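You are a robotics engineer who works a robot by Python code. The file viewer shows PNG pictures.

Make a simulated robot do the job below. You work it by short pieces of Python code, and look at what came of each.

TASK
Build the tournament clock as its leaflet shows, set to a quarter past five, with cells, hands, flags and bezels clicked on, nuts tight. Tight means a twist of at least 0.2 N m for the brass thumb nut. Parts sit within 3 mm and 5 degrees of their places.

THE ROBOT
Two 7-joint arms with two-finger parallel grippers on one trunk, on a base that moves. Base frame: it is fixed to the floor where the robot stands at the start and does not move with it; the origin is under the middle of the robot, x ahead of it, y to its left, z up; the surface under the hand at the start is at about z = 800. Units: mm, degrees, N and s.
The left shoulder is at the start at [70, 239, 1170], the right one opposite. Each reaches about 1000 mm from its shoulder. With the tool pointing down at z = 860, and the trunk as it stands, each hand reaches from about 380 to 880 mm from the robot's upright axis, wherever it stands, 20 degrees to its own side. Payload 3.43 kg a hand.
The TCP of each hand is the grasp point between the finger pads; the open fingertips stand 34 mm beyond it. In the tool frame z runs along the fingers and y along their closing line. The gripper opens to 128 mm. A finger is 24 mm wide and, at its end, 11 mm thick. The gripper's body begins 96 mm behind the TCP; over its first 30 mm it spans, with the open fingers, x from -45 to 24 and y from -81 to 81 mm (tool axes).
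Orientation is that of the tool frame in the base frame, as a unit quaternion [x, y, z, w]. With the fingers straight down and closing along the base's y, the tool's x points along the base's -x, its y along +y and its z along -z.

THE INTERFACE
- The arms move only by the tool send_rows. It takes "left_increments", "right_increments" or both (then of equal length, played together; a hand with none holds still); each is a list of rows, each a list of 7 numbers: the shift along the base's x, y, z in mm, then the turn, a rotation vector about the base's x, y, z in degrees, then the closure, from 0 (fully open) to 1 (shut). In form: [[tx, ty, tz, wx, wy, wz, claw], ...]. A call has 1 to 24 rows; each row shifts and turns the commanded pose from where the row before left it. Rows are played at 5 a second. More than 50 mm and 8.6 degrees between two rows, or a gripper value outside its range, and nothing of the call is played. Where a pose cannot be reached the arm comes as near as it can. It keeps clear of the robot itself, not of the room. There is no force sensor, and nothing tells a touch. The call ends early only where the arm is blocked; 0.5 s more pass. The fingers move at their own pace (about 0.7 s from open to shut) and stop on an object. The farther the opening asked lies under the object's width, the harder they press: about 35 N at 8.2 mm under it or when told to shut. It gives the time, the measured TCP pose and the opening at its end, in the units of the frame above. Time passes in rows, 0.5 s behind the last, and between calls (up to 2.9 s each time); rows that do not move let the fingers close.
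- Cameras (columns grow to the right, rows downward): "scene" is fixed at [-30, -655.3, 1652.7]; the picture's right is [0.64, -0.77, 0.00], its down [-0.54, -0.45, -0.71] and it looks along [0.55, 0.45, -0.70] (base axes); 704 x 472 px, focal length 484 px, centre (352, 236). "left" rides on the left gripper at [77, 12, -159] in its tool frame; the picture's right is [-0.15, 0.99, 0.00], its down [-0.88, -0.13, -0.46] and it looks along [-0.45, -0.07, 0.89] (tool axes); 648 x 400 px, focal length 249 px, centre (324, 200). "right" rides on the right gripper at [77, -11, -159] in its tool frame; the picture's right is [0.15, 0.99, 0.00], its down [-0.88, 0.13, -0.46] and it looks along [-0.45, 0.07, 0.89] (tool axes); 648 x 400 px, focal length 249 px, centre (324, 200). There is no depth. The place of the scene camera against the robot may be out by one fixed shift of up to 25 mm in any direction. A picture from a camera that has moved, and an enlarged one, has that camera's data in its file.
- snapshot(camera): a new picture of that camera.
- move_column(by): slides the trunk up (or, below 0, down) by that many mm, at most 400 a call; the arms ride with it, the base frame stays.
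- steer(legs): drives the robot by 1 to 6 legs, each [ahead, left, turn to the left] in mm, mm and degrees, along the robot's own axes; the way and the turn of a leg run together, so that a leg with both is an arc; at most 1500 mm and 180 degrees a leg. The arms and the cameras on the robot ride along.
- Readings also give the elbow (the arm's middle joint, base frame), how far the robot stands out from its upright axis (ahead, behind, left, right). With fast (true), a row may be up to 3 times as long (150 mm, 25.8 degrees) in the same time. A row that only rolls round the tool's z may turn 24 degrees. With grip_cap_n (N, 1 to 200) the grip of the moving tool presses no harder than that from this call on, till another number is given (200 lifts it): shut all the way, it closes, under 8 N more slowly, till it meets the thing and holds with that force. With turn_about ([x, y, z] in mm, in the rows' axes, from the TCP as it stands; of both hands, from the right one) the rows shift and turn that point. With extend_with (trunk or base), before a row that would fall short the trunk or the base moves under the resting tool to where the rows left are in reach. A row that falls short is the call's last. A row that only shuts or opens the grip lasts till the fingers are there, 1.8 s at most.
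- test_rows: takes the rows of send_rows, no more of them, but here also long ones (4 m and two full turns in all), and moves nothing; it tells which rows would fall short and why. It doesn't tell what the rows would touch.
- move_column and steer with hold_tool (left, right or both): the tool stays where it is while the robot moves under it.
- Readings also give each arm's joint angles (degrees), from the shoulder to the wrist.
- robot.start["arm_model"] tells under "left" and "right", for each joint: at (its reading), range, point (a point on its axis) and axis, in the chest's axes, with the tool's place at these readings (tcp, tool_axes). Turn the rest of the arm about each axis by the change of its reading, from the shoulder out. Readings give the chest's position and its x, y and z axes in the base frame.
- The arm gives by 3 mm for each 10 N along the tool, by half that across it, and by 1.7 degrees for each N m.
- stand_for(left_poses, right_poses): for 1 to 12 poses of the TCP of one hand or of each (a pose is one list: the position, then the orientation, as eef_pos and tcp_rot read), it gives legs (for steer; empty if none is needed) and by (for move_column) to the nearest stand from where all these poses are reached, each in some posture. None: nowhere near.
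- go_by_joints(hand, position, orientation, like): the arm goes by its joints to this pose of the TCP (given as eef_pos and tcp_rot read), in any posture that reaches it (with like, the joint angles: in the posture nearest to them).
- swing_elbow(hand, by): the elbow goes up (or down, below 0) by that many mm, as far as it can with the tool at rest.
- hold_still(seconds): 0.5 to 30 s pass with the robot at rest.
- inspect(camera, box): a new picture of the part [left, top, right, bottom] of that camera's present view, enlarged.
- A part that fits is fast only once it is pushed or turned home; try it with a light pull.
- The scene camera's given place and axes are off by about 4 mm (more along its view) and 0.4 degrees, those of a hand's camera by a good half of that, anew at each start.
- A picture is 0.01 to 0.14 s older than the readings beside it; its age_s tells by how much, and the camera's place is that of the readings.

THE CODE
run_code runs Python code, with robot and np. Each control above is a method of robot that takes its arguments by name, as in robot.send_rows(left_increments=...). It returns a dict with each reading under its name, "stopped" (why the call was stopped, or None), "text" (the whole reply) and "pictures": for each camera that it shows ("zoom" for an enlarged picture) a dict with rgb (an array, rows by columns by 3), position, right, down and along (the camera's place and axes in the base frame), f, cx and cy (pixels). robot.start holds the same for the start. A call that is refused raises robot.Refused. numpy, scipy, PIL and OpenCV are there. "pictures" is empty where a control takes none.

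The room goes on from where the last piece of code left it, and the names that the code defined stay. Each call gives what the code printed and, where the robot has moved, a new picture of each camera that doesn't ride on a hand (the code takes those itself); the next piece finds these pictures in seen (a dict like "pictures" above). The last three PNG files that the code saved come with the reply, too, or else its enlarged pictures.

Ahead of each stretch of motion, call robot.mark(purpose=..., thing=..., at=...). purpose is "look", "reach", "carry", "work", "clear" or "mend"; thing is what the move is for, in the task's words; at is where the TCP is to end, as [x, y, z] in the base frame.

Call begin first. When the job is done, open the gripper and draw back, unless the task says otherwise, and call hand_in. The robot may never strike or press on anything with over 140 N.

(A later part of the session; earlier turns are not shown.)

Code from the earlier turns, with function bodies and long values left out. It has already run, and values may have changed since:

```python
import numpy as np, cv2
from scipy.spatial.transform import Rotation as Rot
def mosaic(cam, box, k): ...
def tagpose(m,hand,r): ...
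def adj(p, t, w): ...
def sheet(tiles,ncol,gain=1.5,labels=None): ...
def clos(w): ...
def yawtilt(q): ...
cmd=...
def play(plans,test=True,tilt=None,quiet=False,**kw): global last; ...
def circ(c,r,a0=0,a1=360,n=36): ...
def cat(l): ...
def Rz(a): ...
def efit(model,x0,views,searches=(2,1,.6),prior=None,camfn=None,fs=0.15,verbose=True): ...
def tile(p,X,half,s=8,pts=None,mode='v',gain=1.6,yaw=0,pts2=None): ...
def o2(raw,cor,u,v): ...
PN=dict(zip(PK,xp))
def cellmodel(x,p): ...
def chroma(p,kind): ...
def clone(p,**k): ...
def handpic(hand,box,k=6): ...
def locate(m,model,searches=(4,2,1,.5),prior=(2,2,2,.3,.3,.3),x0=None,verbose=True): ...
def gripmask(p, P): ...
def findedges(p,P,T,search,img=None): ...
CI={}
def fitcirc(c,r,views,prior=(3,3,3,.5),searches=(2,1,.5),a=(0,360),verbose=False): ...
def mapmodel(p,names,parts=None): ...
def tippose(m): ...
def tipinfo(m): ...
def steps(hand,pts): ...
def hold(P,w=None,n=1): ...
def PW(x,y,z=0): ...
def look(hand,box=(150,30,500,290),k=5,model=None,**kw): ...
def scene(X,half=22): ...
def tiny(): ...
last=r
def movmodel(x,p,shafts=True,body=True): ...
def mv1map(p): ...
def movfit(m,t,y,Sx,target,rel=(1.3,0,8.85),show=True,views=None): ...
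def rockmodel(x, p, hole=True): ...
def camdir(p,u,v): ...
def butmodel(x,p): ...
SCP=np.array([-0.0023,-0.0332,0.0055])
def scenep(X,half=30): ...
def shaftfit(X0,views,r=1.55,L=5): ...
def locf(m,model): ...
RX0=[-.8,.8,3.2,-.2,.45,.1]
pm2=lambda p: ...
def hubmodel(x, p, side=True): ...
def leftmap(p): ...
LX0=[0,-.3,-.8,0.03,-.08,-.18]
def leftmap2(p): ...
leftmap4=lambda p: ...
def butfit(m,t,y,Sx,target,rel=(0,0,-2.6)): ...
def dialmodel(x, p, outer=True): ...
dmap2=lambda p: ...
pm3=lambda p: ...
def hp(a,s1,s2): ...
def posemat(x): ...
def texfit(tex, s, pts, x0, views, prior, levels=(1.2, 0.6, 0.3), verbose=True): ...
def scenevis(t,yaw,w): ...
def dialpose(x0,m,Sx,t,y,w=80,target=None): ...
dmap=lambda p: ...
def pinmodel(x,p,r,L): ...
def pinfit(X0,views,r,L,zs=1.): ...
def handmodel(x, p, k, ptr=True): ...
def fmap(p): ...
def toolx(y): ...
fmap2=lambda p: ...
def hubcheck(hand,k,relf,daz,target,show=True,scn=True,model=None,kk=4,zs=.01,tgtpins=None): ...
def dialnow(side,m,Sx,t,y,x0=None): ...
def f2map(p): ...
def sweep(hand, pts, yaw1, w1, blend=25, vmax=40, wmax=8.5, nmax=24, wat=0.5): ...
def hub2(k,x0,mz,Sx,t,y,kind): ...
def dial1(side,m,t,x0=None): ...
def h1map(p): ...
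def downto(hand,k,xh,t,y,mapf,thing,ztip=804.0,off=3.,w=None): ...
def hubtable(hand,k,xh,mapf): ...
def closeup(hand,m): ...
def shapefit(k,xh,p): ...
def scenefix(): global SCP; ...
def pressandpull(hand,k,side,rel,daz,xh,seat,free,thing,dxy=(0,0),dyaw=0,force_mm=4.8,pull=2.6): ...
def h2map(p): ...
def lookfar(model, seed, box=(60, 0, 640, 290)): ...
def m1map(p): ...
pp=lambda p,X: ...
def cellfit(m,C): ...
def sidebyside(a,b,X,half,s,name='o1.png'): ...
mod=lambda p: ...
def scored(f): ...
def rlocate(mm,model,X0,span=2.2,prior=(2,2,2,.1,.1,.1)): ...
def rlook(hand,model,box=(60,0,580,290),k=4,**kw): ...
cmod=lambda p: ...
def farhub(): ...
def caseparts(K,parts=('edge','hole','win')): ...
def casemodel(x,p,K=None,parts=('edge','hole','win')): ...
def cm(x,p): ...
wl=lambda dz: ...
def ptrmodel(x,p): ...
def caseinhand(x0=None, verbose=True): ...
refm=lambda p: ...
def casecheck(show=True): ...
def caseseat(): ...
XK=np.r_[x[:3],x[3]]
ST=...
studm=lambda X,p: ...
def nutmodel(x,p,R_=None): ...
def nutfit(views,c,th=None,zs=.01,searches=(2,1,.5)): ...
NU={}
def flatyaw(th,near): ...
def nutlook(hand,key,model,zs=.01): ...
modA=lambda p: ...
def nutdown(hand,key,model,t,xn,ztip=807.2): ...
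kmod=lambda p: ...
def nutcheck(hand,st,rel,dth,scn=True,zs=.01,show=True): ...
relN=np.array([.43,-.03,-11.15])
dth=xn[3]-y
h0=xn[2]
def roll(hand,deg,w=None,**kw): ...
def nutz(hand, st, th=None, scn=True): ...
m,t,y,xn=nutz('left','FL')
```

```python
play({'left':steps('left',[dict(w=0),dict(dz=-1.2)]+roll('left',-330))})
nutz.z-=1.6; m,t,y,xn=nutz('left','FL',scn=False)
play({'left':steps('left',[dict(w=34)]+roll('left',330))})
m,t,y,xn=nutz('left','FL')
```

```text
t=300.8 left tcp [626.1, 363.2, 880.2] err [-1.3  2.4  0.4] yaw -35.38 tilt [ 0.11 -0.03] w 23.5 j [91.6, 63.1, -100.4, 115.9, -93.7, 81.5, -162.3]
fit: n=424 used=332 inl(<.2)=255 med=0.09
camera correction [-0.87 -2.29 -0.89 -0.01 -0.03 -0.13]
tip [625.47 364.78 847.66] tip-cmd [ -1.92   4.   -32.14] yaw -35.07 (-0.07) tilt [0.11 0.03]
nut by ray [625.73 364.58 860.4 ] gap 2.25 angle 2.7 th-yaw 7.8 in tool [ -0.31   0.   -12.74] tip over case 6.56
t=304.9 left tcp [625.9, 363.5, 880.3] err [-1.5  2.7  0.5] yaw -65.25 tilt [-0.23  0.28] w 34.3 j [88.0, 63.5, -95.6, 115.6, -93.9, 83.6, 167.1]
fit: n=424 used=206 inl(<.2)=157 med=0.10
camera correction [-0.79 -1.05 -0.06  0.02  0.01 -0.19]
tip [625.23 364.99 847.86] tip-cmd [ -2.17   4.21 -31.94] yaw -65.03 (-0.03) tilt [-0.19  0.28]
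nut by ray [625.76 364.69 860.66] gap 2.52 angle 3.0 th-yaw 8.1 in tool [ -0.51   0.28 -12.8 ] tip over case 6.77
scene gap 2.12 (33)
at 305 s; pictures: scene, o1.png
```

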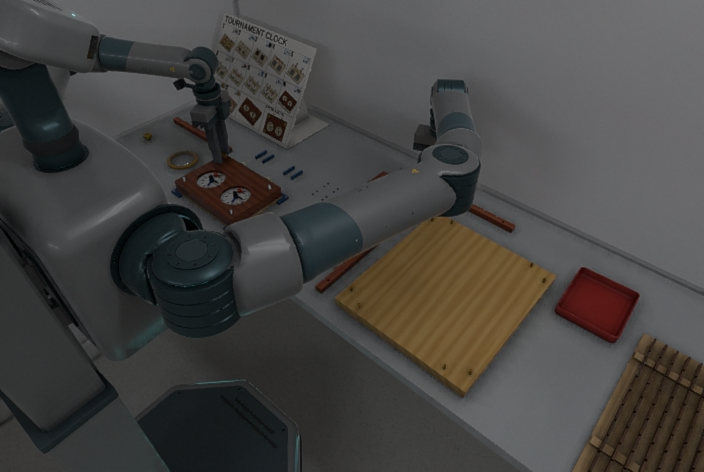

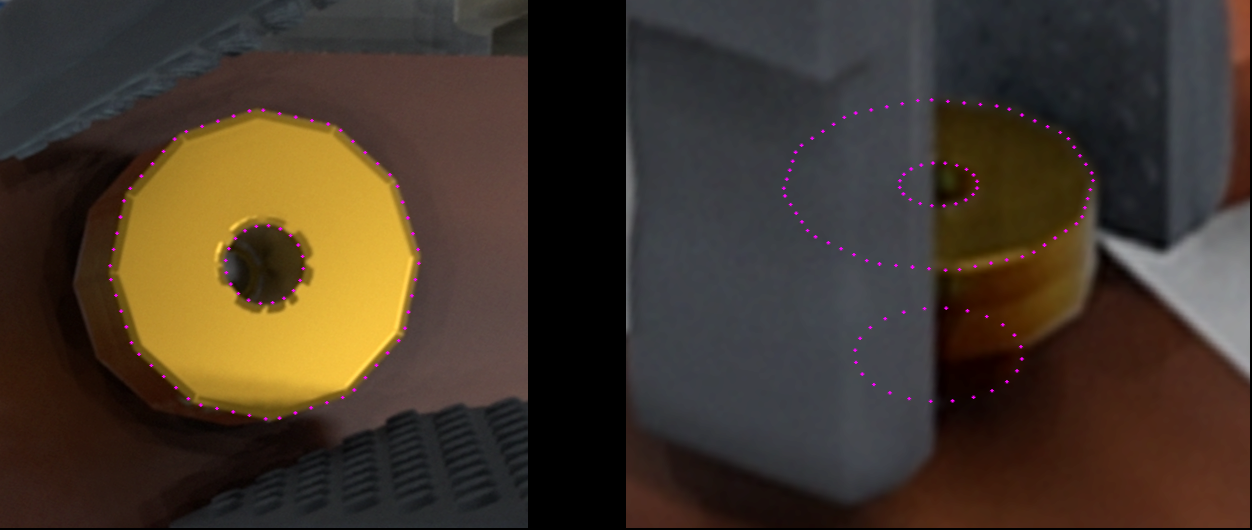

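```python
play({'left':steps('left',[dict(dyaw=-15),dict(w=0),dict(dz=-.6)]+roll('left',-315))})
nutz.z-=.9; m,t,y,xn=nutz('left','FL',scn=False)
play({'left':steps('left',[dict(w=34)]+roll('left',315))})
m,t,y,xn=nutz('left','FL')
```

```text
t=309.4 left tcp [625.8, 364.7, 878.5] err [-1.6  3.9 -0.7] yaw -35.28 tilt [-0.25 -0.04] w 23.1 j [91.1, 63.2, -100.0, 115.6, -93.5, 81.4, -162.7]
fit: n=424 used=309 inl(<.2)=226 med=0.13
camera correction [ 0.66  0.43 -0.07 -0.13  0.03 -0.1 ]
tip [625.58 364.62 846.68] tip-cmd [ -1.81   3.85 -32.52] yaw -35.17 (-0.17) tilt [-0.14  0.36]
nut by ray [625.67 364.52 859.67] gap 1.53 angle 16.6 th-yaw -8.2 in tool [ -0.08  -0.1  -12.99] tip over case 5.59
t=313.4 left tcp [626.7, 363.2, 880.2] err [-0.7  2.4  1. ] yaw -80.18 tilt [-0.25  0.06] w 34.4 j [88.5, 63.5, -96.2, 115.6, -93.9, 83.3, 152.4]
fit: n=424 used=153 inl(<.2)=108 med=0.10
camera correction [ 5.14  1.46  1.64 -0.39  1.18  0.15]
tip [626.34 364.21 845.86] tip-cmd [ -1.06   3.44 -33.34] yaw -80.19 (-0.19) tilt [0.15 1.26]
nut by ray [626.57 364.7  859.41] gap 1.27 angle 16.3 th-yaw 6.5 in tool [  0.53   0.03 -13.55] tip over case 4.76
scene gap 1.13 (48)
at 313 s; pictures: scene, o1.png
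```

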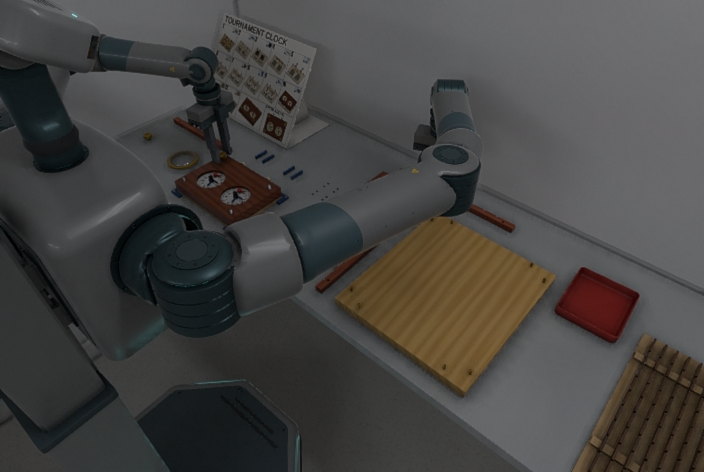

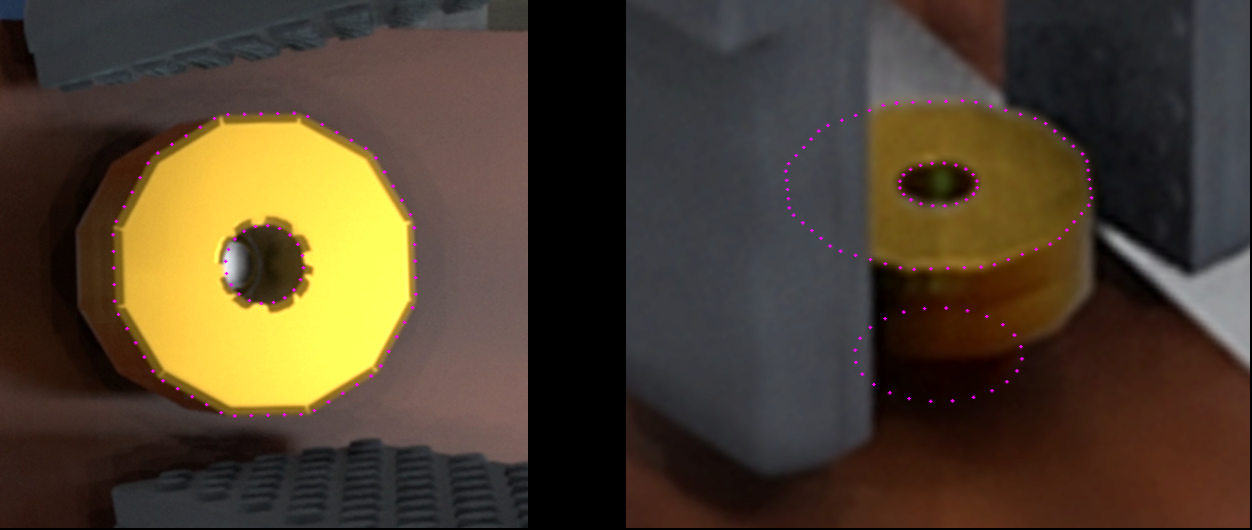

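```python
def nutslip(hand,show=True):
    # the nut's angle in the tool (hand camera alone) and the wrist's lag (reading)
    mm=tagpose(mosaic(hand,(270,100,378,226),6),hand,last); X0=LX0 if hand=='left' else RX0
    ma=clone(adj(mm,X0[:3],X0[3:]),nomask=1); t,R=tippose(ma); y=yawtilt(Rot.from_matrix(R).as_quat())[0]; best=None
    for a in (0,7.5,15,22.5):
        x,sc=scored(lambda:efit(nutmodel,[*(t+R@[0,0,nutslip.z]),y+a],[ma],searches=(1.5,.8,.5,.4,.4),prior=[3,3,.01,20]))
        if best is None or sc>best[1]: best=(x,sc)
    x=best[0]; yr=yawtilt(last[hand+'_tcp_rot'])[0] if hand+'_tcp_rot' in last else y
    lag=(yr-cmd[hand]['yaw']+180)%360-180
    print('yaw %.0f'%cmd[hand]['yaw'],'th-yaw %.1f'%((x[3]-y+15)%30-15),'lag %.2f'%lag,'w %.1f'%last[hand+'_gripper_width'],'in tool',np.round((x[:3]-t)@R,2),best[1])
    if show: sheet([tile(ma,x[:3],(22,22),12,nutmodel(x,ma)[0],mode='o',gain=1.6)],1,1).save('o1.png')
    return (x[3]-y+15)%30-15,lag
nutslip.z=-13
print([k for k in last if 'left' in k])
play({'left':steps('left',[dict(w=0),dict(dz=-.5)]+roll('left',-200))},grip_cap_n=18)
a,lag=nutslip('left')
```

```text
['left_eef_pos', 'left_tcp_rot', 'left_gripper_width', 'left_joint angles', 'left_elbow', "left joints allow a turn about the tool's z of", 'trunk travel left (down, up)']
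t=317.0 left tcp [625.6, 363.0, 879.9] err [-1.8  2.2  1.2] yaw 79.29 tilt [ 0.07 -0.09] w 23.4 j [90.9, 63.3, -99.3, 116.1, -93.8, 82.2, -47.6]
yaw 80 th-yaw 5.1 lag -0.71 w 23.4 in tool [  0.03   0.   -13.  ] 76
at 317 s; pictures: scene, o1.png
```

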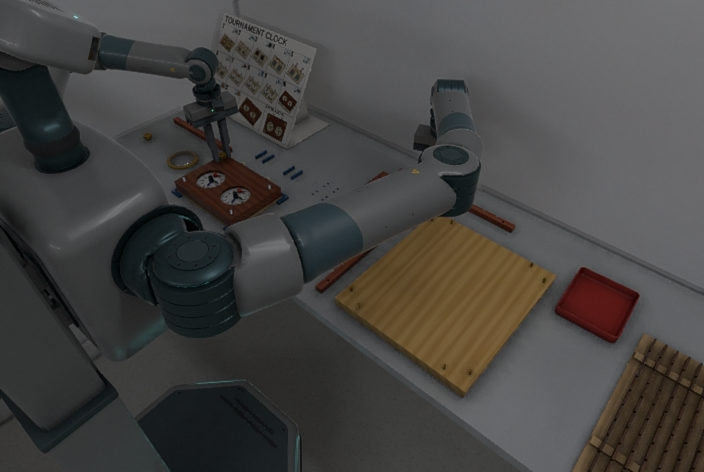

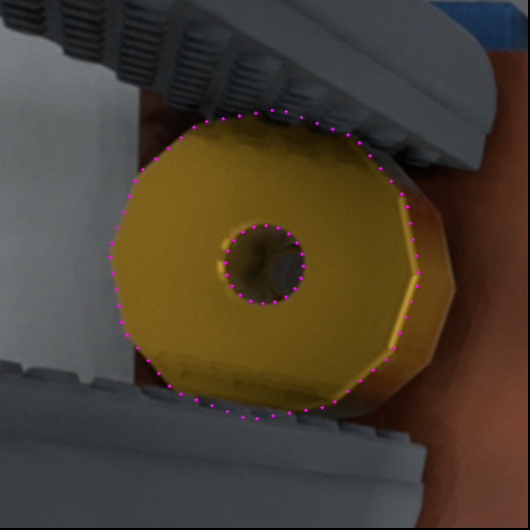

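```python
play({'left':steps('left',roll('left',-115))})
a,lag=nutslip('left')
```

```text
t=318.6 left tcp [625.5, 363.3, 879.6] err [-1.9  2.5  0.9] yaw -35.38 tilt [-0.18  0.18] w 23.4 j [91.6, 63.2, -100.7, 115.6, -93.4, 81.2, -162.6]
yaw -35 th-yaw 6.2 lag -0.38 w 23.4 in tool [ 6.0e-02 -1.0e-02 -1.3e+01] 78
at 319 s; pictures: scene, o1.png
```

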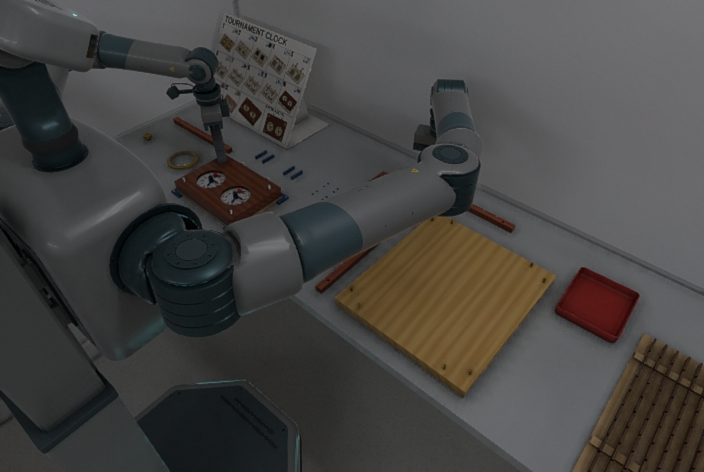

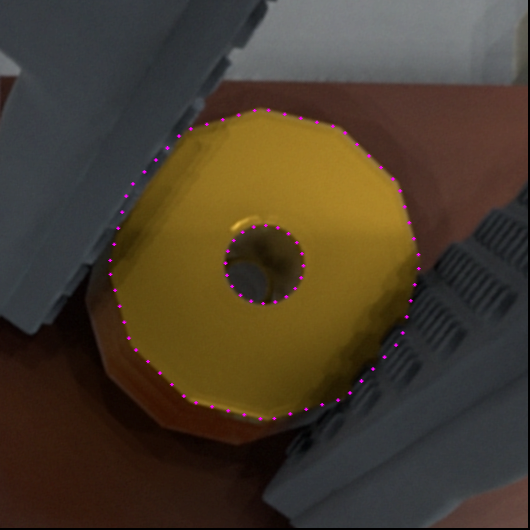

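```python
play({'left':steps('left',[dict(w=34)]+roll('left',315))})
nutz.z=858.6; m,t,y,xn=nutz('left','FL')
play({'left':steps('left',[dict(w=0),dict(dz=-.3)]+roll('left',-100))})
a,lag=nutslip('left',False)
```

```text
t=322.6 left tcp [627.3, 363.2, 879.8] err [-0.1  2.4  1.1] yaw -80.27 tilt [0. 0.] w 34.4 j [86.9, 63.4, -94.6, 115.5, -94.7, 83.9, 152.1]
fit: n=424 used=158 inl(<.2)=116 med=0.11
camera correction [ 5.97 -3.24  2.83  0.03  1.89  0.03]
tip [627.79 364.41 842.97] tip-cmd [  0.4    3.63 -35.73] yaw -80.77 (-0.77) tilt [-0.13  1.78]
nut by ray [626.87 364.65 857.64] gap -0.50 angle 29.7 th-yaw -9.5 in tool [  0.42  -1.32 -14.64] tip over case 1.88
scene gap 0.30 (44)
t=325.4 left tcp [626.9, 363.3, 877.4] err [-0.5  2.5 -1. ] yaw 179.66 tilt [0.12 0.23] w 23.6 j [89.2, 63.2, -97.6, 115.7, -94.1, 82.8, 52.5]
yaw 180 th-yaw -8.4 lag -0.34 w 23.6 in tool [ -0.02  -0.   -13.  ] 72
at 325 s; pictures: scene, o1.png
```

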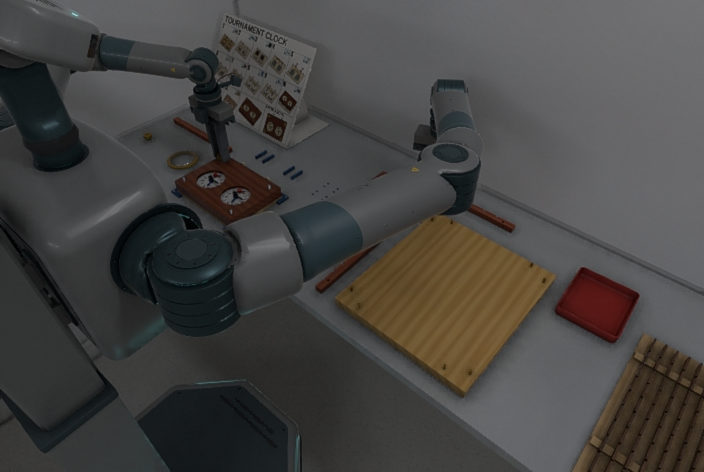

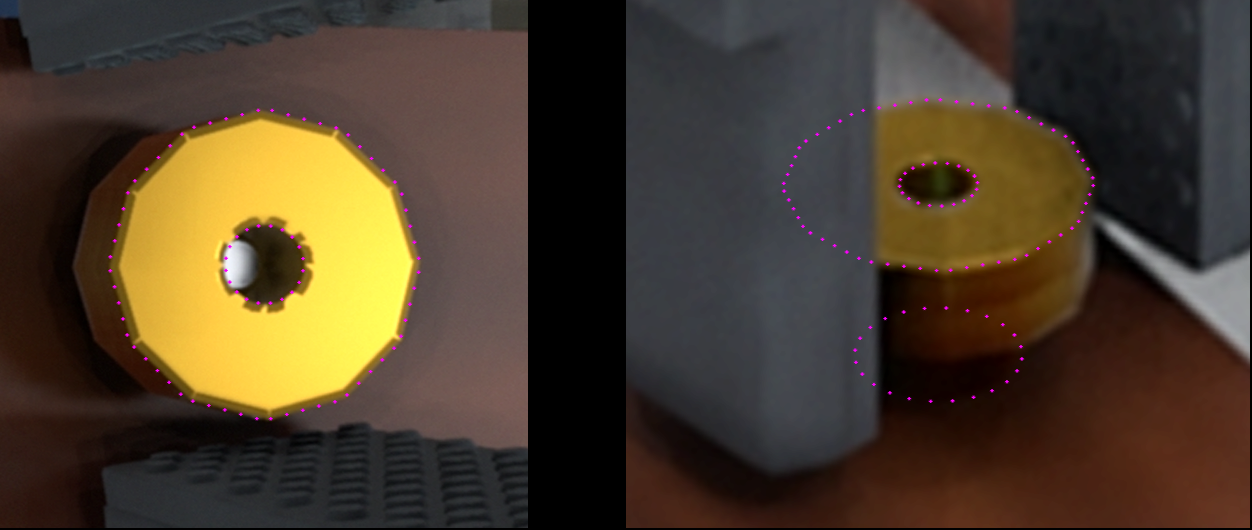

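```python
a0=a
for i in range(5):
    play({'left':steps('left',[dict(dyaw=-20),dict(dyaw=-20)])},quiet=True)
    a,lag=nutslip('left')
    if abs((a-a0+15)%30-15)>3 or lag>0.05 or last['left_gripper_width']>24.1: break
```

```text
yaw 140 th-yaw -7.8 lag -0.24 w 23.6 in tool [ -0.08  -0.03 -13.  ] 72
yaw 100 th-yaw -8.6 lag -0.34 w 23.6 in tool [ -0.06  -0.   -13.  ] 74
yaw 60 th-yaw -8.4 lag -0.25 w 23.6 in tool [ -0.06   0.02 -13.  ] 72
yaw 20 th-yaw -8.1 lag -0.08 w 23.6 in tool [ 1.0e-02  2.0e-02 -1.3e+01] 72
yaw -20 th-yaw 12.3 lag -0.04 w 25.1 in tool [  1.25   0.06 -13.  ] 79
at 331 s; pictures: scene, o1.png
```

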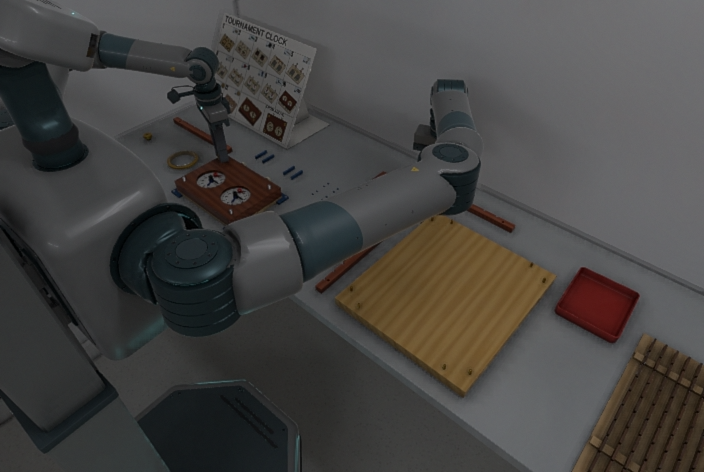

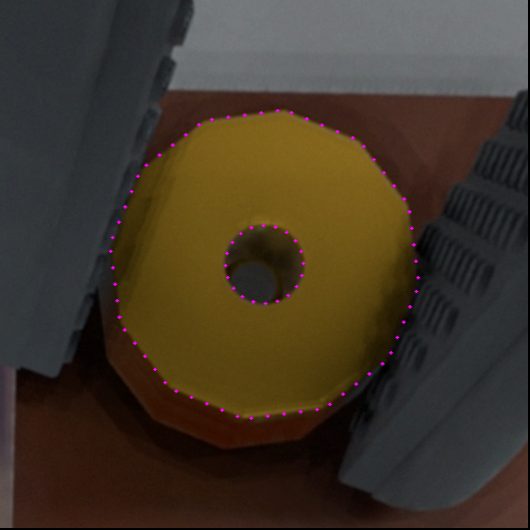

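```python
play({'left':steps('left',[dict(w=31),dict(dyaw=21),dict(w=0),dict()])},grip_cap_n=32)
a0,lag0=nutslip('left',False)
for i in range(2):
    play({'left':steps('left',[dict(dyaw=-8)])},quiet=True)
    a,lag=nutslip('left')
```

```text
t=332.3 left tcp [626.1, 362.8, 878.6] err [-1.3  2.   0.2] yaw 0.57 tilt [-0.23 -0.  ] w 22.8 j [90.7, 63.1, -99.3, 115.4, -93.6, 81.7, -127.0]
yaw 1 th-yaw -8.0 lag -0.43 w 22.8 in tool [  1.83   0.08 -13.  ] 70
yaw -7 th-yaw -5.8 lag 0.81 w 22.9 in tool [  1.52   0.05 -13.  ] 72
yaw -15 th-yaw -4.5 lag 1.11 w 23.4 in tool [  1.23   0.1  -13.01] 71
at 334 s; pictures: scene, o1.png
```

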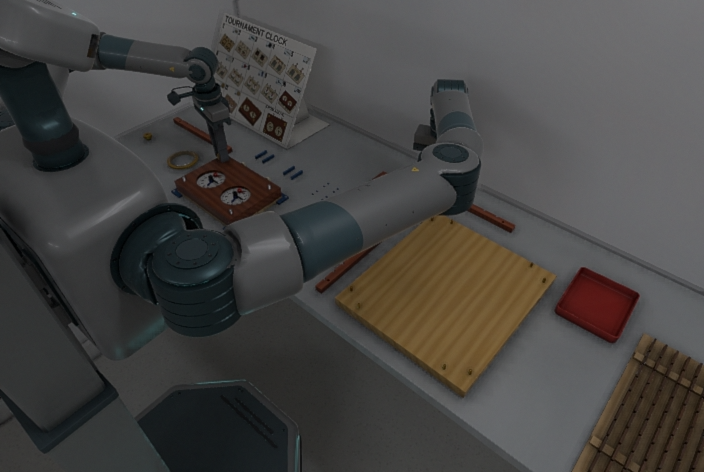

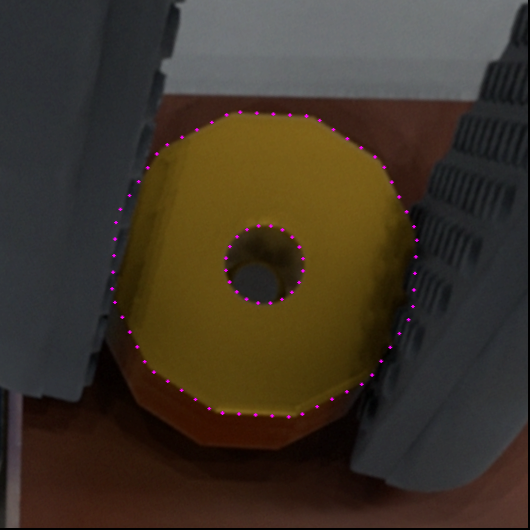

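```python
NU['D'][:3]=[*CI['nutD'][:2],818.4]
modD=lambda p:cat([nutmodel(NU['D'],p),mapmodel(p,['h4'])])
m,t,y,xn,rel=nutlook('right','D',modD)
robot.mark(purpose='clear',thing='thumb nut',at=(cmd['left']['p']+[0,0,25]).tolist())
play({'left':steps('left',[dict(w=36),dict(dz=12)])},quiet=True)
NU['C'][:3]=[*CI['nutC'][:2],818.4]
yc=flatyaw(NU['C'][3],120); c=np.r_[NU['C'][:2],830]-[-2,3,-31.5]; p0=cmd['left']['p']
PL=sweep('left',[[p0[0],p0[1],912],[c[0]+4,c[1]-25,908],[c[0],c[1],895],c],yc,38,blend=12,vmax=30); print(len(PL),yc)
d=np.r_[xn[:2],826]-t
PR=steps('right',[dict(dx=d[0]*.5,dy=d[1]*.5,dz=d[2]*.4,w=38),dict(dx=d[0]*.5,dy=d[1]*.5,dz=d[2]*.4),dict(dz=d[2]*.2)])
robot.mark(purpose='reach',thing='thumb nut',at=(c-[0,0,22]).tolist())
play({'left':PL,'right':PR})
m,t,y,xn,rel=nutlook('right','D',modD)
```

```text
fit: n=104 used=80 inl(<.2)=74 med=0.04
camera correction [-1.09 -0.32  4.77 -0.2   0.45  0.1 ]
tip [ 882.42 -181.09  847.45] tip-cmd [  3.42  -4.09 -32.55] yaw 20.22 (+0.22) tilt [-0.31  0.05]
nut [ 881.18 -180.33  818.4     4.88] in tool [ 0.82  1.28 29.05] flats off -0.3
18 112.82688598325353
t=338.8 left tcp [579.6, 676.7, 861.8] err [-1.4  2.1  0.3] yaw 112.59 tilt [ 0.1  -0.06] w 37.6 j [84.9, 84.9, -95.2, 88.4, -90.3, 79.5, -63.8]
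t=338.8 right tcp [879.8, -180.0, 859.6] err [ 2.  -3.8  1.1] yaw 20.40 tilt [-0.16 -0.38] w 38.2 j [85.2, 19.5, -92.7, 55.4, -91.6, 83.5, -164.3]
fit: n=104 used=80 inl(<.2)=74 med=0.05
camera correction [-0.92 -0.37  5.47 -0.2   0.45  0.1 ]
tip [ 880.91 -180.62  825.99] tip-cmd [  3.15  -4.38 -32.56] yaw 20.32 (+0.32) tilt [-0.06 -0.3 ]
nut [ 881.18 -180.31  818.4     5.07] in tool [-0.33  0.21  7.59] flats off -0.2
at 339 s; pictures: scene, o1.png
```

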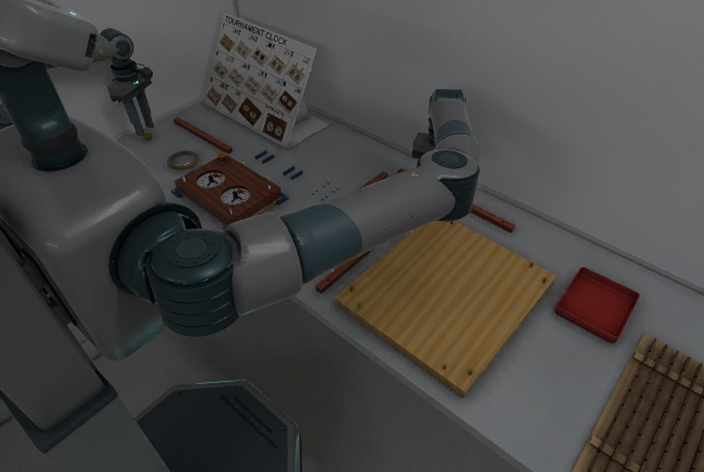

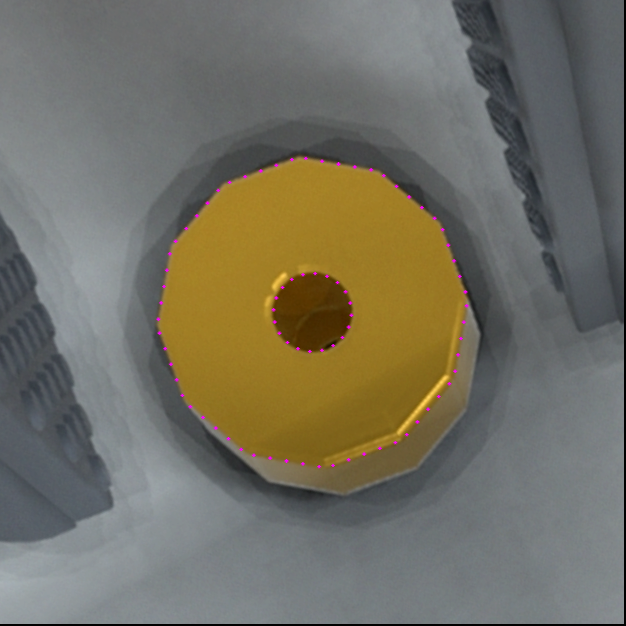

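```python
Sk=scenep(PW(10,0,30),52)
ce=lambda x,p:casemodel(x,p,parts=('edge','win'))
XK=efit(ce,XK,[Sk],searches=(2,1,.5),prior=[3,3,.001,2]); print('XK',np.round(XK,2))
def KW(x,y,z=0): return XK[:3]+Rz(XK[3])@np.array([x,y,z],float)
for n,x_,s in (('NL',PN['sx0'],1),('NR',PN['sx0'],-1),('FR',PN['sx1'],-1)):
    x=efit(studm,np.r_[KW(x_,s*PN['sy'])[:2],ST[n][2]],[Sk],searches=(1.2,.6,.4),prior=[2,2,.001],verbose=False); print(n,np.round(x,2),'vs hole',np.round((x-KW(x_,s*PN['sy']))@Rz(XK[3]),2)); ST[n]=x
xf=nutfit([Sk],np.r_[ST['FL'][:2],858.2]); print('FL nut',np.round(xf,2),np.round((xf[:3]-KW(PN['sx1'],PN['sy']))@Rz(XK[3]),2))
kmod=lambda p:ce(XK,p)
m,t,y,xn,rel=nutdown('right','D',modD,t,xn=nutfit([closeup('right',m)],NU['D'],NU['D'][3]),ztip=807.5)
sheet([tile(Sk,ST[n],(14,14),16,studm(ST[n],Sk)[0],gain=1.8) for n in ('NL','NR','FR')]+[tile(Sk,xf[:3]-[0,0,8],(20,20),11,cat([nutmodel(xf,Sk),circ(xf[:3]-[0,0,17.05],7,n=24)])[0],gain=2)],4,1).save('o2.png')
```

```text
fit: n=192 used=187 inl(<.2)=159 med=0.08
XK [544.72 266.82 841.09  -1.2 ]
NL [497.03 366.61 853.14] vs hole [ 0.49 -0.64 12.05]
NR [492.51 168.56 853.14] vs hole [ 0.11  0.08 12.05]
FR [620.97 165.54 853.14] vs hole [ 0.11 -0.26 12.05]
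FL nut [625.47 363.77 858.2   10.72] [ 0.46 -0.8  17.11]
t=339.8 right tcp [879.2, -179.5, 839.4] err [ 1.2 -3.6 -0.7] yaw 20.39 tilt [-0.19 -0.27] w 33.7 j [83.8, 19.2, -93.1, 54.8, -92.2, 82.1, -164.4]
fit: n=104 used=80 inl(<.2)=73 med=0.05
camera correction [-0.67  0.12  5.37 -0.2   0.45  0.1 ]
tip [ 879.55 -179.55  806.01] tip-cmd [  1.52  -3.61 -34.05] yaw 20.26 (+0.26) tilt [-0.17 -0.21]
nut [ 881.18 -180.33  818.4     4.98] in tool [ -1.28  -1.35 -12.38] flats off -0.3
at 340 s; pictures: scene, o1.png, o2.png
```

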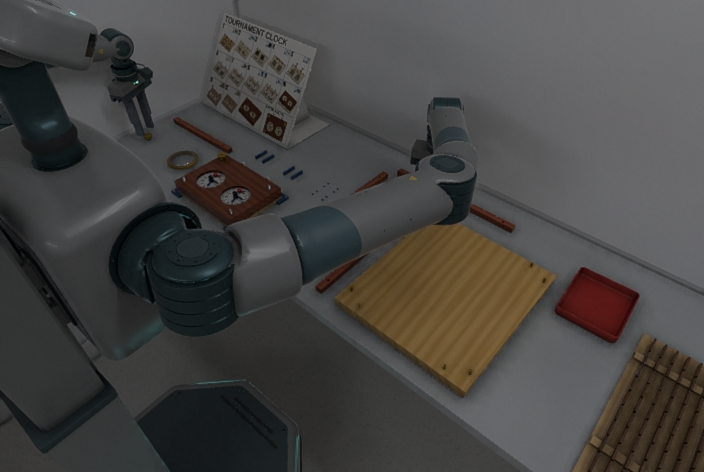

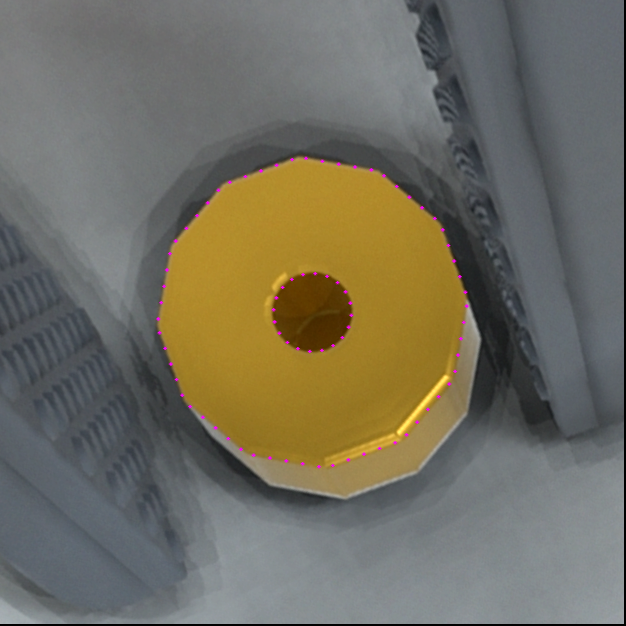

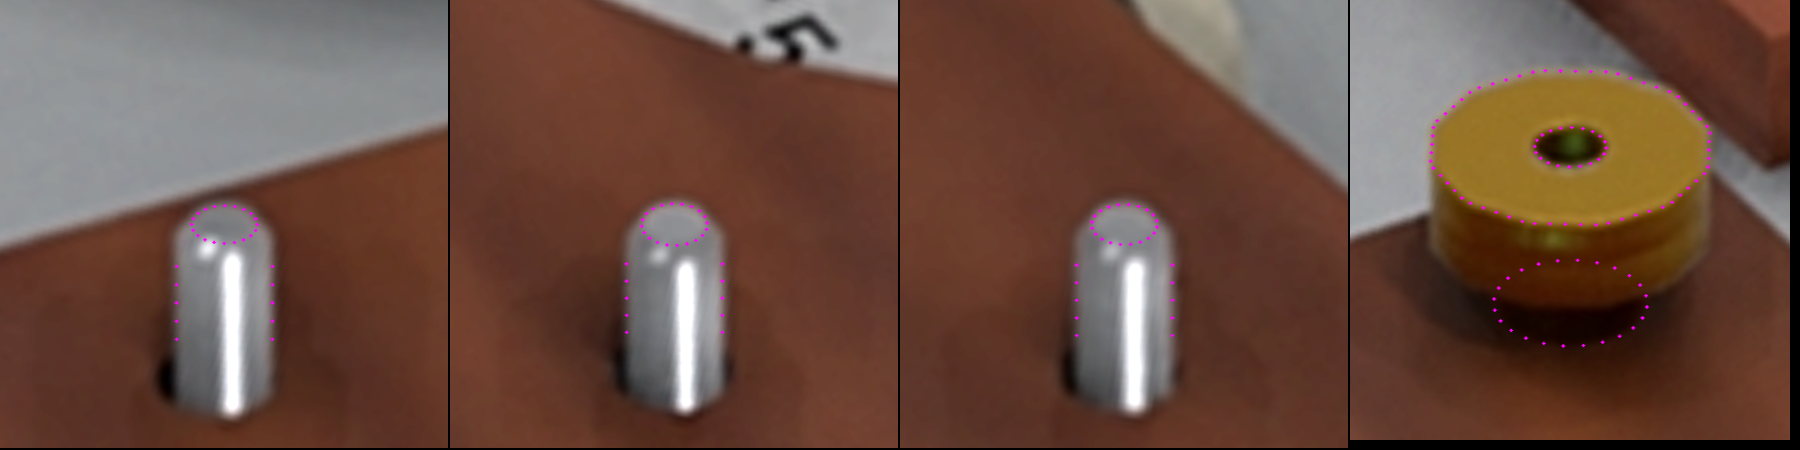

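```python
d=xn[:2]-t[:2]
play({'right':steps('right',[dict(dx=d[0],dy=d[1],dz=.8),dict()])},quiet=True)
m,t,y,xn,rel=nutlook('right','D',modD)
if abs(rel[0])<.9 and abs(rel[1])<1.6:
    play({'right':steps('right',[dict(w=0),dict()])},grip_cap_n=22)
    nutslip.z=rel[2]; a,lag=nutslip('right')
```

```text
fit: n=104 used=80 inl(<.2)=74 med=0.04
camera correction [-1.34  0.42  5.81 -0.2   0.45  0.1 ]
tip [ 880.93 -180.47  806.7 ] tip-cmd [  1.27  -3.74 -34.16] yaw 20.29 (+0.29) tilt [-0.19 -0.17]
nut [ 881.17 -180.32  818.4     4.97] in tool [-3.00e-01  1.00e-02 -1.17e+01] flats off -0.3
t=341.4 right tcp [880.6, -178.9, 840.6] err [ 0.9 -2.2 -0.3] yaw 20.39 tilt [-0.34 -0.06] w 23.5 j [83.8, 18.8, -93.1, 53.8, -92.1, 82.3, -165.0]
yaw 20 th-yaw 10.0 lag 0.39 w 23.5 in tool [-1.00e-02  7.00e-02 -1.17e+01] 71
at 341 s; pictures: scene, o1.png
```

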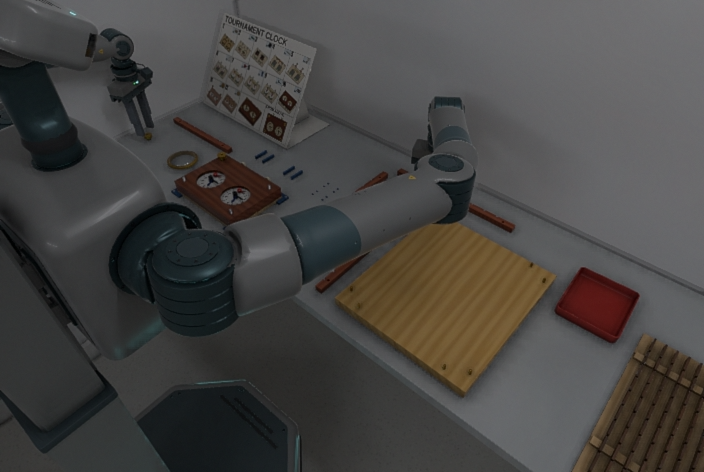

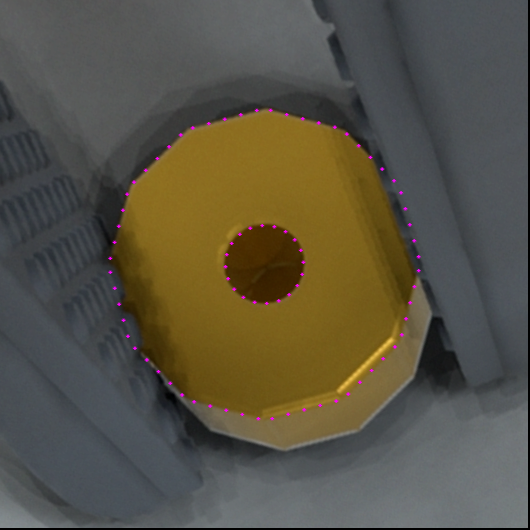

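```python
relR=np.array([0,.05,-11.7]); dthR=8
c=np.r_[ST['FR'][:2],865.5]-[1,-2.5,-32.3]
robot.mark(purpose='carry',thing='thumb nut',at=c.tolist())
p0=cmd['right']['p']
P=sweep('right',[[p0[0]-3,p0[1]+3,895],[p0[0]-40,p0[1]+50,915],[c[0]+15,c[1]-20,915],c],66,0,blend=14,vmax=40); print(len(P))
play({'right':P})
m,t,y,xn=nutcheck('right','FR',relR,dthR,scn=False)
xs=efit(studm,ST['NR'],[m],searches=(1.2,.6,.4),prior=[2,2,.001]); print('NR by hand cam',np.round(xs-ST['NR'],2))
print(last["right joints allow a turn about the tool's z of"])
sheet([tile(m,KW(10,-40,0),(120,110),6,kmod(m)[0],mode='o',pts2=cat([studm(ST[n],m) for n in ('NR','FR','NL')])[0])],1,1).save('o2.png')
```

```text
15
t=344.8 right tcp [622.4, 165.3, 899.7] err [ 2.4 -2.7  1.9] yaw 66.01 tilt [0.13 0.22] w 23.5 j [87.7, -4.2, -92.3, 87.2, -92.1, 87.5, -154.4]
fit: n=192 used=104 inl(<.2)=96 med=0.04
camera correction [-0.22  0.53  3.91 -0.16  0.27  0.16]
tip [621.75 165.37 867.14] tip-cmd [  1.77  -2.67 -30.66] yaw 65.95 (-0.05) tilt [0.02 0.45]
nut [621.73 165.42 878.84  74.92] in tool [-1.00e-02  1.20e-01 -1.17e+01] th-yaw 9.0 vs stud [ 0.76 -0.12] bottom over case 20.69
fit: n=30 used=28 inl(<.2)=28 med=0.04
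NR by hand cam [ 0.05 -0.13 -0.  ]
[330.0, -10.0]
at 345 s; pictures: scene, o1.png, o2.png
```

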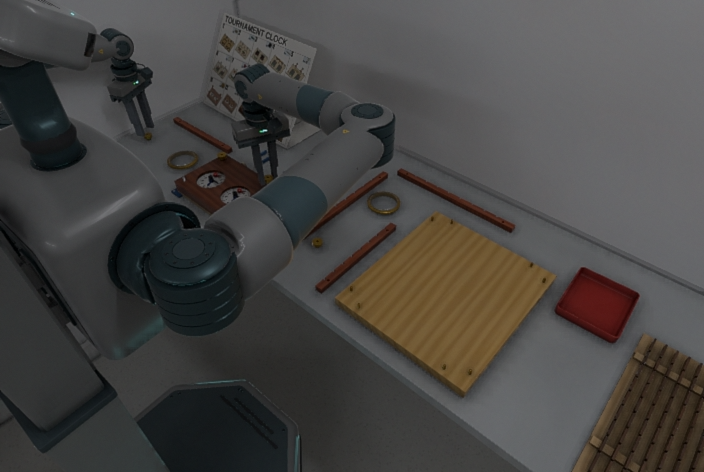

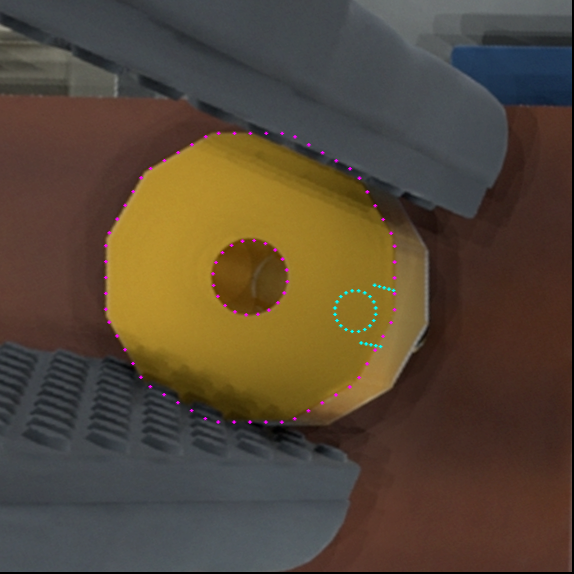

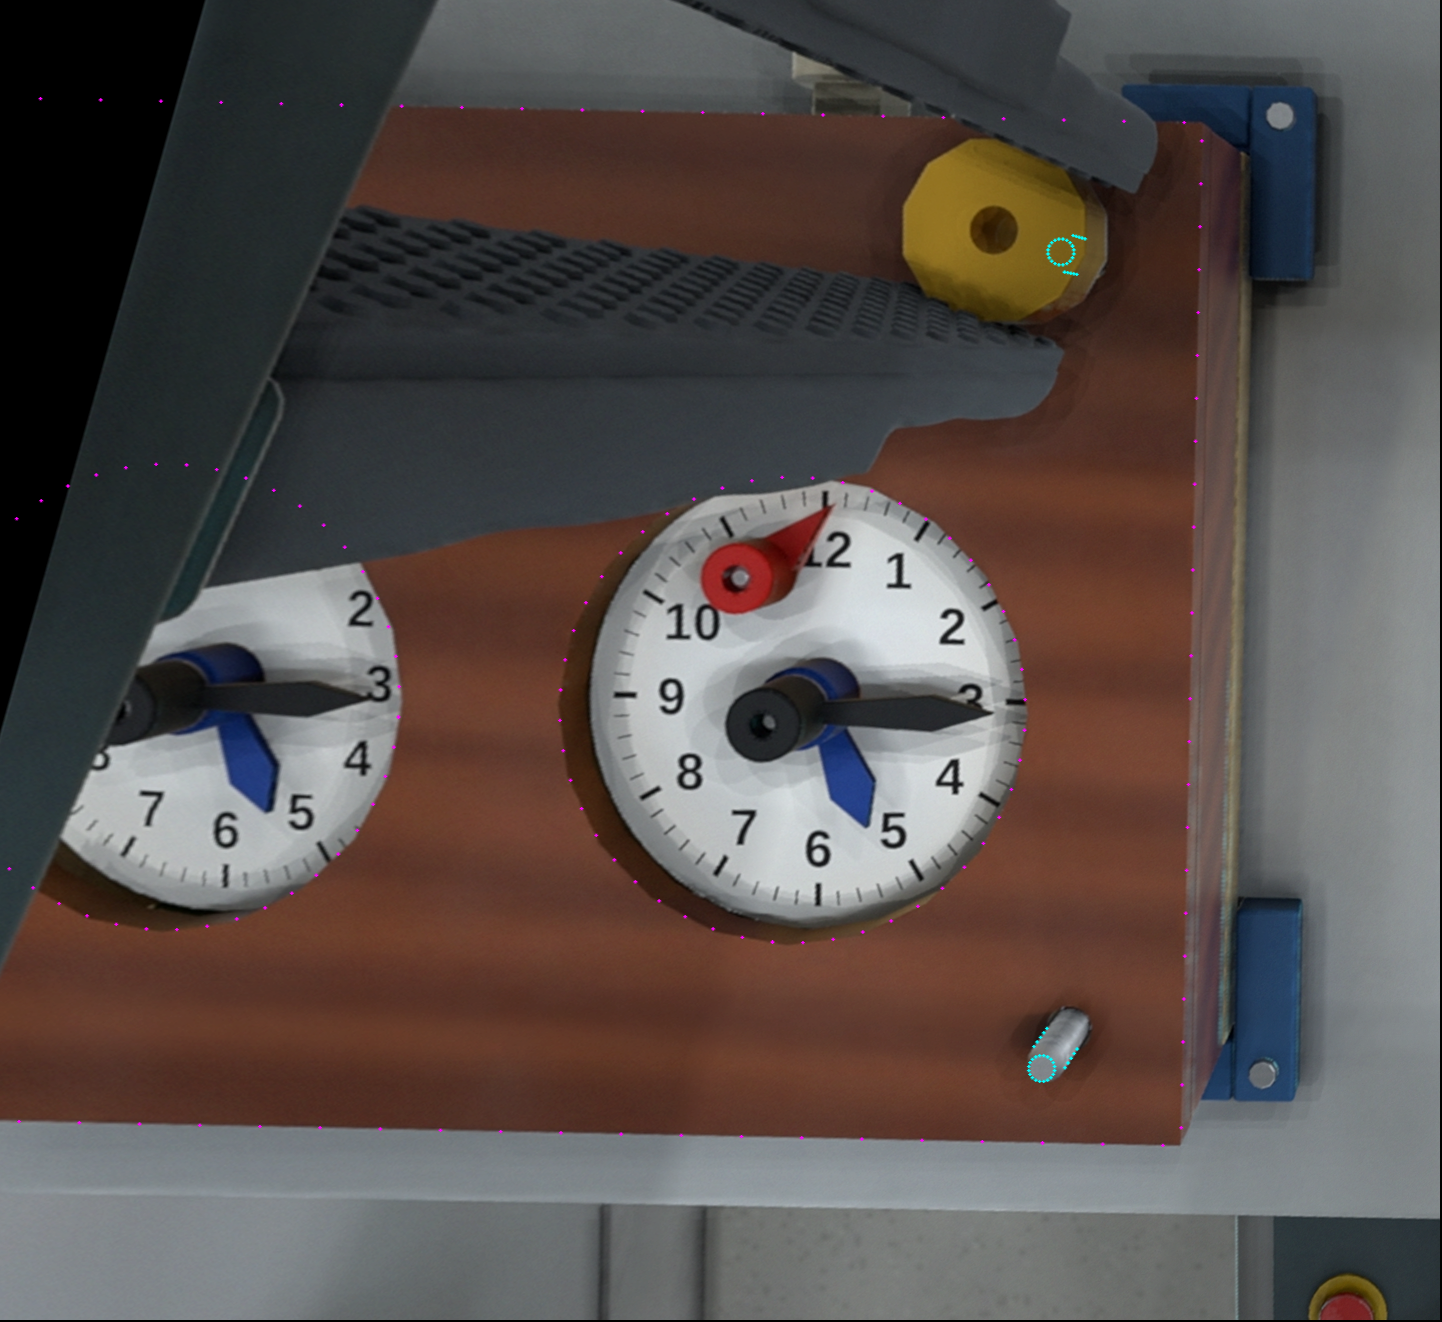

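```python
def nuton(hand,st,rel,dth,xn,scn=False):
    gap=lambda:xn[2]-17.05-XK[2]
    d=ST[st][:2]-xn[:2]; dz=14.2-gap()
    play({hand:steps(hand,[dict(dx=d[0],dy=d[1],dz=dz*.6),dict(dz=dz*.4)])},quiet=True)
    for i in range(3):
        m,t,y,xn=nutcheck(hand,st,rel,dth,scn=False,show=False); dth=xn[3]-y; d=ST[st][:2]-xn[:2]
        if np.linalg.norm(d)<.95: break
        play({hand:steps(hand,[dict(dx=d[0],dy=d[1],dz=-.6 if gap()>13.2 else 0),dict()])},quiet=True)
    else: print('NOT CENTRED'); return m,t,y,xn
    robot.mark(purpose='work',thing='thumb nut',at=(cmd[hand]['p']+[d[0],d[1],-gap()]).tolist())
    dz=8.5-gap()
    play({hand:steps(hand,[dict(dx=d[0],dy=d[1],dz=dz*.2),dict(dz=dz*.4),dict(dz=dz*.4)])},quiet=True)
    m,t,y,xn=nutcheck(hand,st,rel,dth,scn=False,show=False)
    if gap()>10.3: print('CAUGHT'); return m,t,y,xn
    d=ST[st][:2]-xn[:2]; dz=2.2-gap()
    play({hand:steps(hand,[dict(dz=dz*.4),dict(dz=dz*.4),dict(dz=dz*.2)])},quiet=True)
    return nutcheck(hand,st,rel,dth,scn=scn)
dthR=9
m,t,y,xn=nuton('right','FR',relR,dthR,xn)
```

```text
fit: n=192 used=103 inl(<.2)=91 med=0.06
camera correction [ 0.79  1.22  3.99 -0.19  0.43  0.07]
tip [620.58 164.84 859.66] tip-cmd [  1.36  -3.32 -31.64] yaw 65.92 (-0.08) tilt [0.04 0.3 ]
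nut [620.54 164.88 871.36  74.83] in tool [ -0.     0.11 -11.7 ] th-yaw 8.9 vs stud [-0.44 -0.66] bottom over case 13.22
fit: n=192 used=98 inl(<.2)=90 med=0.04
camera correction [-0.8   0.3   3.38 -0.19  0.43  0.11]
tip [620.99 165.73 855.9 ] tip-cmd [  1.34  -3.09 -30.69] yaw 65.91 (-0.09) tilt [-0.02  0.28]
nut [620.95 165.76 867.6   75.03] in tool [ 1.00e-02  1.00e-01 -1.17e+01] th-yaw 9.1 vs stud [-0.02  0.22] bottom over case 9.46
fit: n=192 used=96 inl(<.2)=87 med=0.04
camera correction [-0.71  0.51  3.72 -0.19  0.33  0.07]
tip [620.93 164.91 851.7 ] tip-cmd [  1.28  -3.9  -27.63] yaw 65.85 (-0.15) tilt [0.05 0.27]
nut [620.85 164.88 863.4   75.26] in tool [  0.08   0.11 -11.7 ] th-yaw 9.4 vs stud [-0.13 -0.66] bottom over case 5.26
at 347 s; pictures: scene, o0.png, o1.png
```

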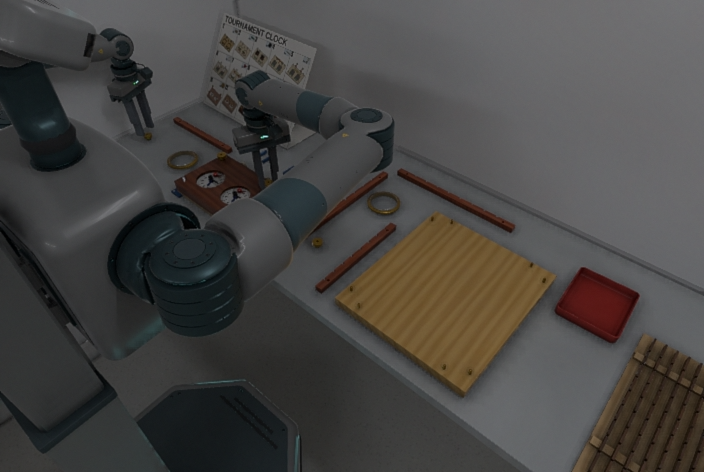

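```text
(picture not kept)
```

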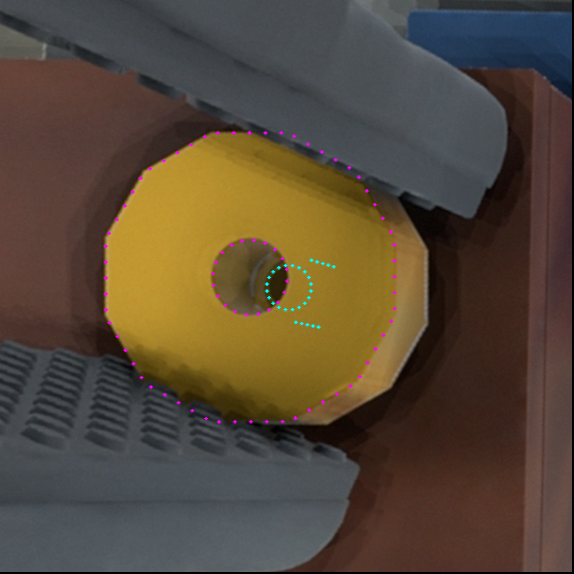

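```python
def nutrel(hand,z):
    mm=tagpose(mosaic(hand,(262,92,386,234),5),hand,last); X0=LX0 if hand=='left' else RX0
    ma=clone(adj(mm,X0[:3],X0[3:]),nomask=1); t,R=tippose(ma); y=yawtilt(Rot.from_matrix(R).as_quat())[0]
    x=nutfit([ma],t+R@[0,0,z],searches=(3,2,1,.5)); return x[:3]-t,(x[3]-y+15)%30-15
def stroke(hand,st,deg,back=315,dz=-.6,cap=None,lift=0):
    play({hand:steps(hand,[dict(w=34,dz=lift)]+roll(hand,back))},quiet=True)
    m,t,y=rlook(hand,kmod,box=(20,0,630,290),prior=(2,2,2,.03,.03,.1)); d=ST[st][:2]-t[:2]
    print('   off axis',np.round(d,2),'tip over case %.2f'%(t[2]-XK[2]))
    first=[dict(dx=d[0],dy=d[1])] if 1.0<np.linalg.norm(d)<4 else []
    kw=dict(grip_cap_n=cap) if cap else {}
    play({hand:steps(hand,first+[dict(w=0),dict(dz=dz)]+roll(hand,-deg))},quiet=True,**kw)
    return nutslip(hand)
play({'right':steps('right',[dict(dz=.8)]+roll('right',-320))})
nutslip.z=-11; a,lag=nutslip('right')
m,t,y=rlook('right',kmod,box=(20,0,630,290),prior=(2,2,2,.03,.03,.1)); print('tip over case %.2f'%(t[2]-XK[2]))
```

```text
t=351.0 right tcp [622.0, 164.6, 883.0] err [ 2.3 -4.2  2.9] yaw 106.26 tilt [-0.05 -0.25] w 23.5 j [78.3, -4.6, -83.4, 87.3, -102.6, 96.7, 164.3]
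yaw -254 th-yaw 8.2 lag 0.26 w 23.5 in tool [ -0.29   0.14 -11.  ] 72
fit: n=192 used=47 inl(<.2)=44 med=0.02
camera correction [ 0.55  0.45  4.79 -0.2   0.45  0.1 ]
tip [621.35 164.88 851.01] tip-cmd [  1.7   -3.93 -29.13] yaw 106.11 (+0.11) tilt [-0.07 -0.25]
tip over case 9.91
at 351 s; pictures: scene, o1.png
```

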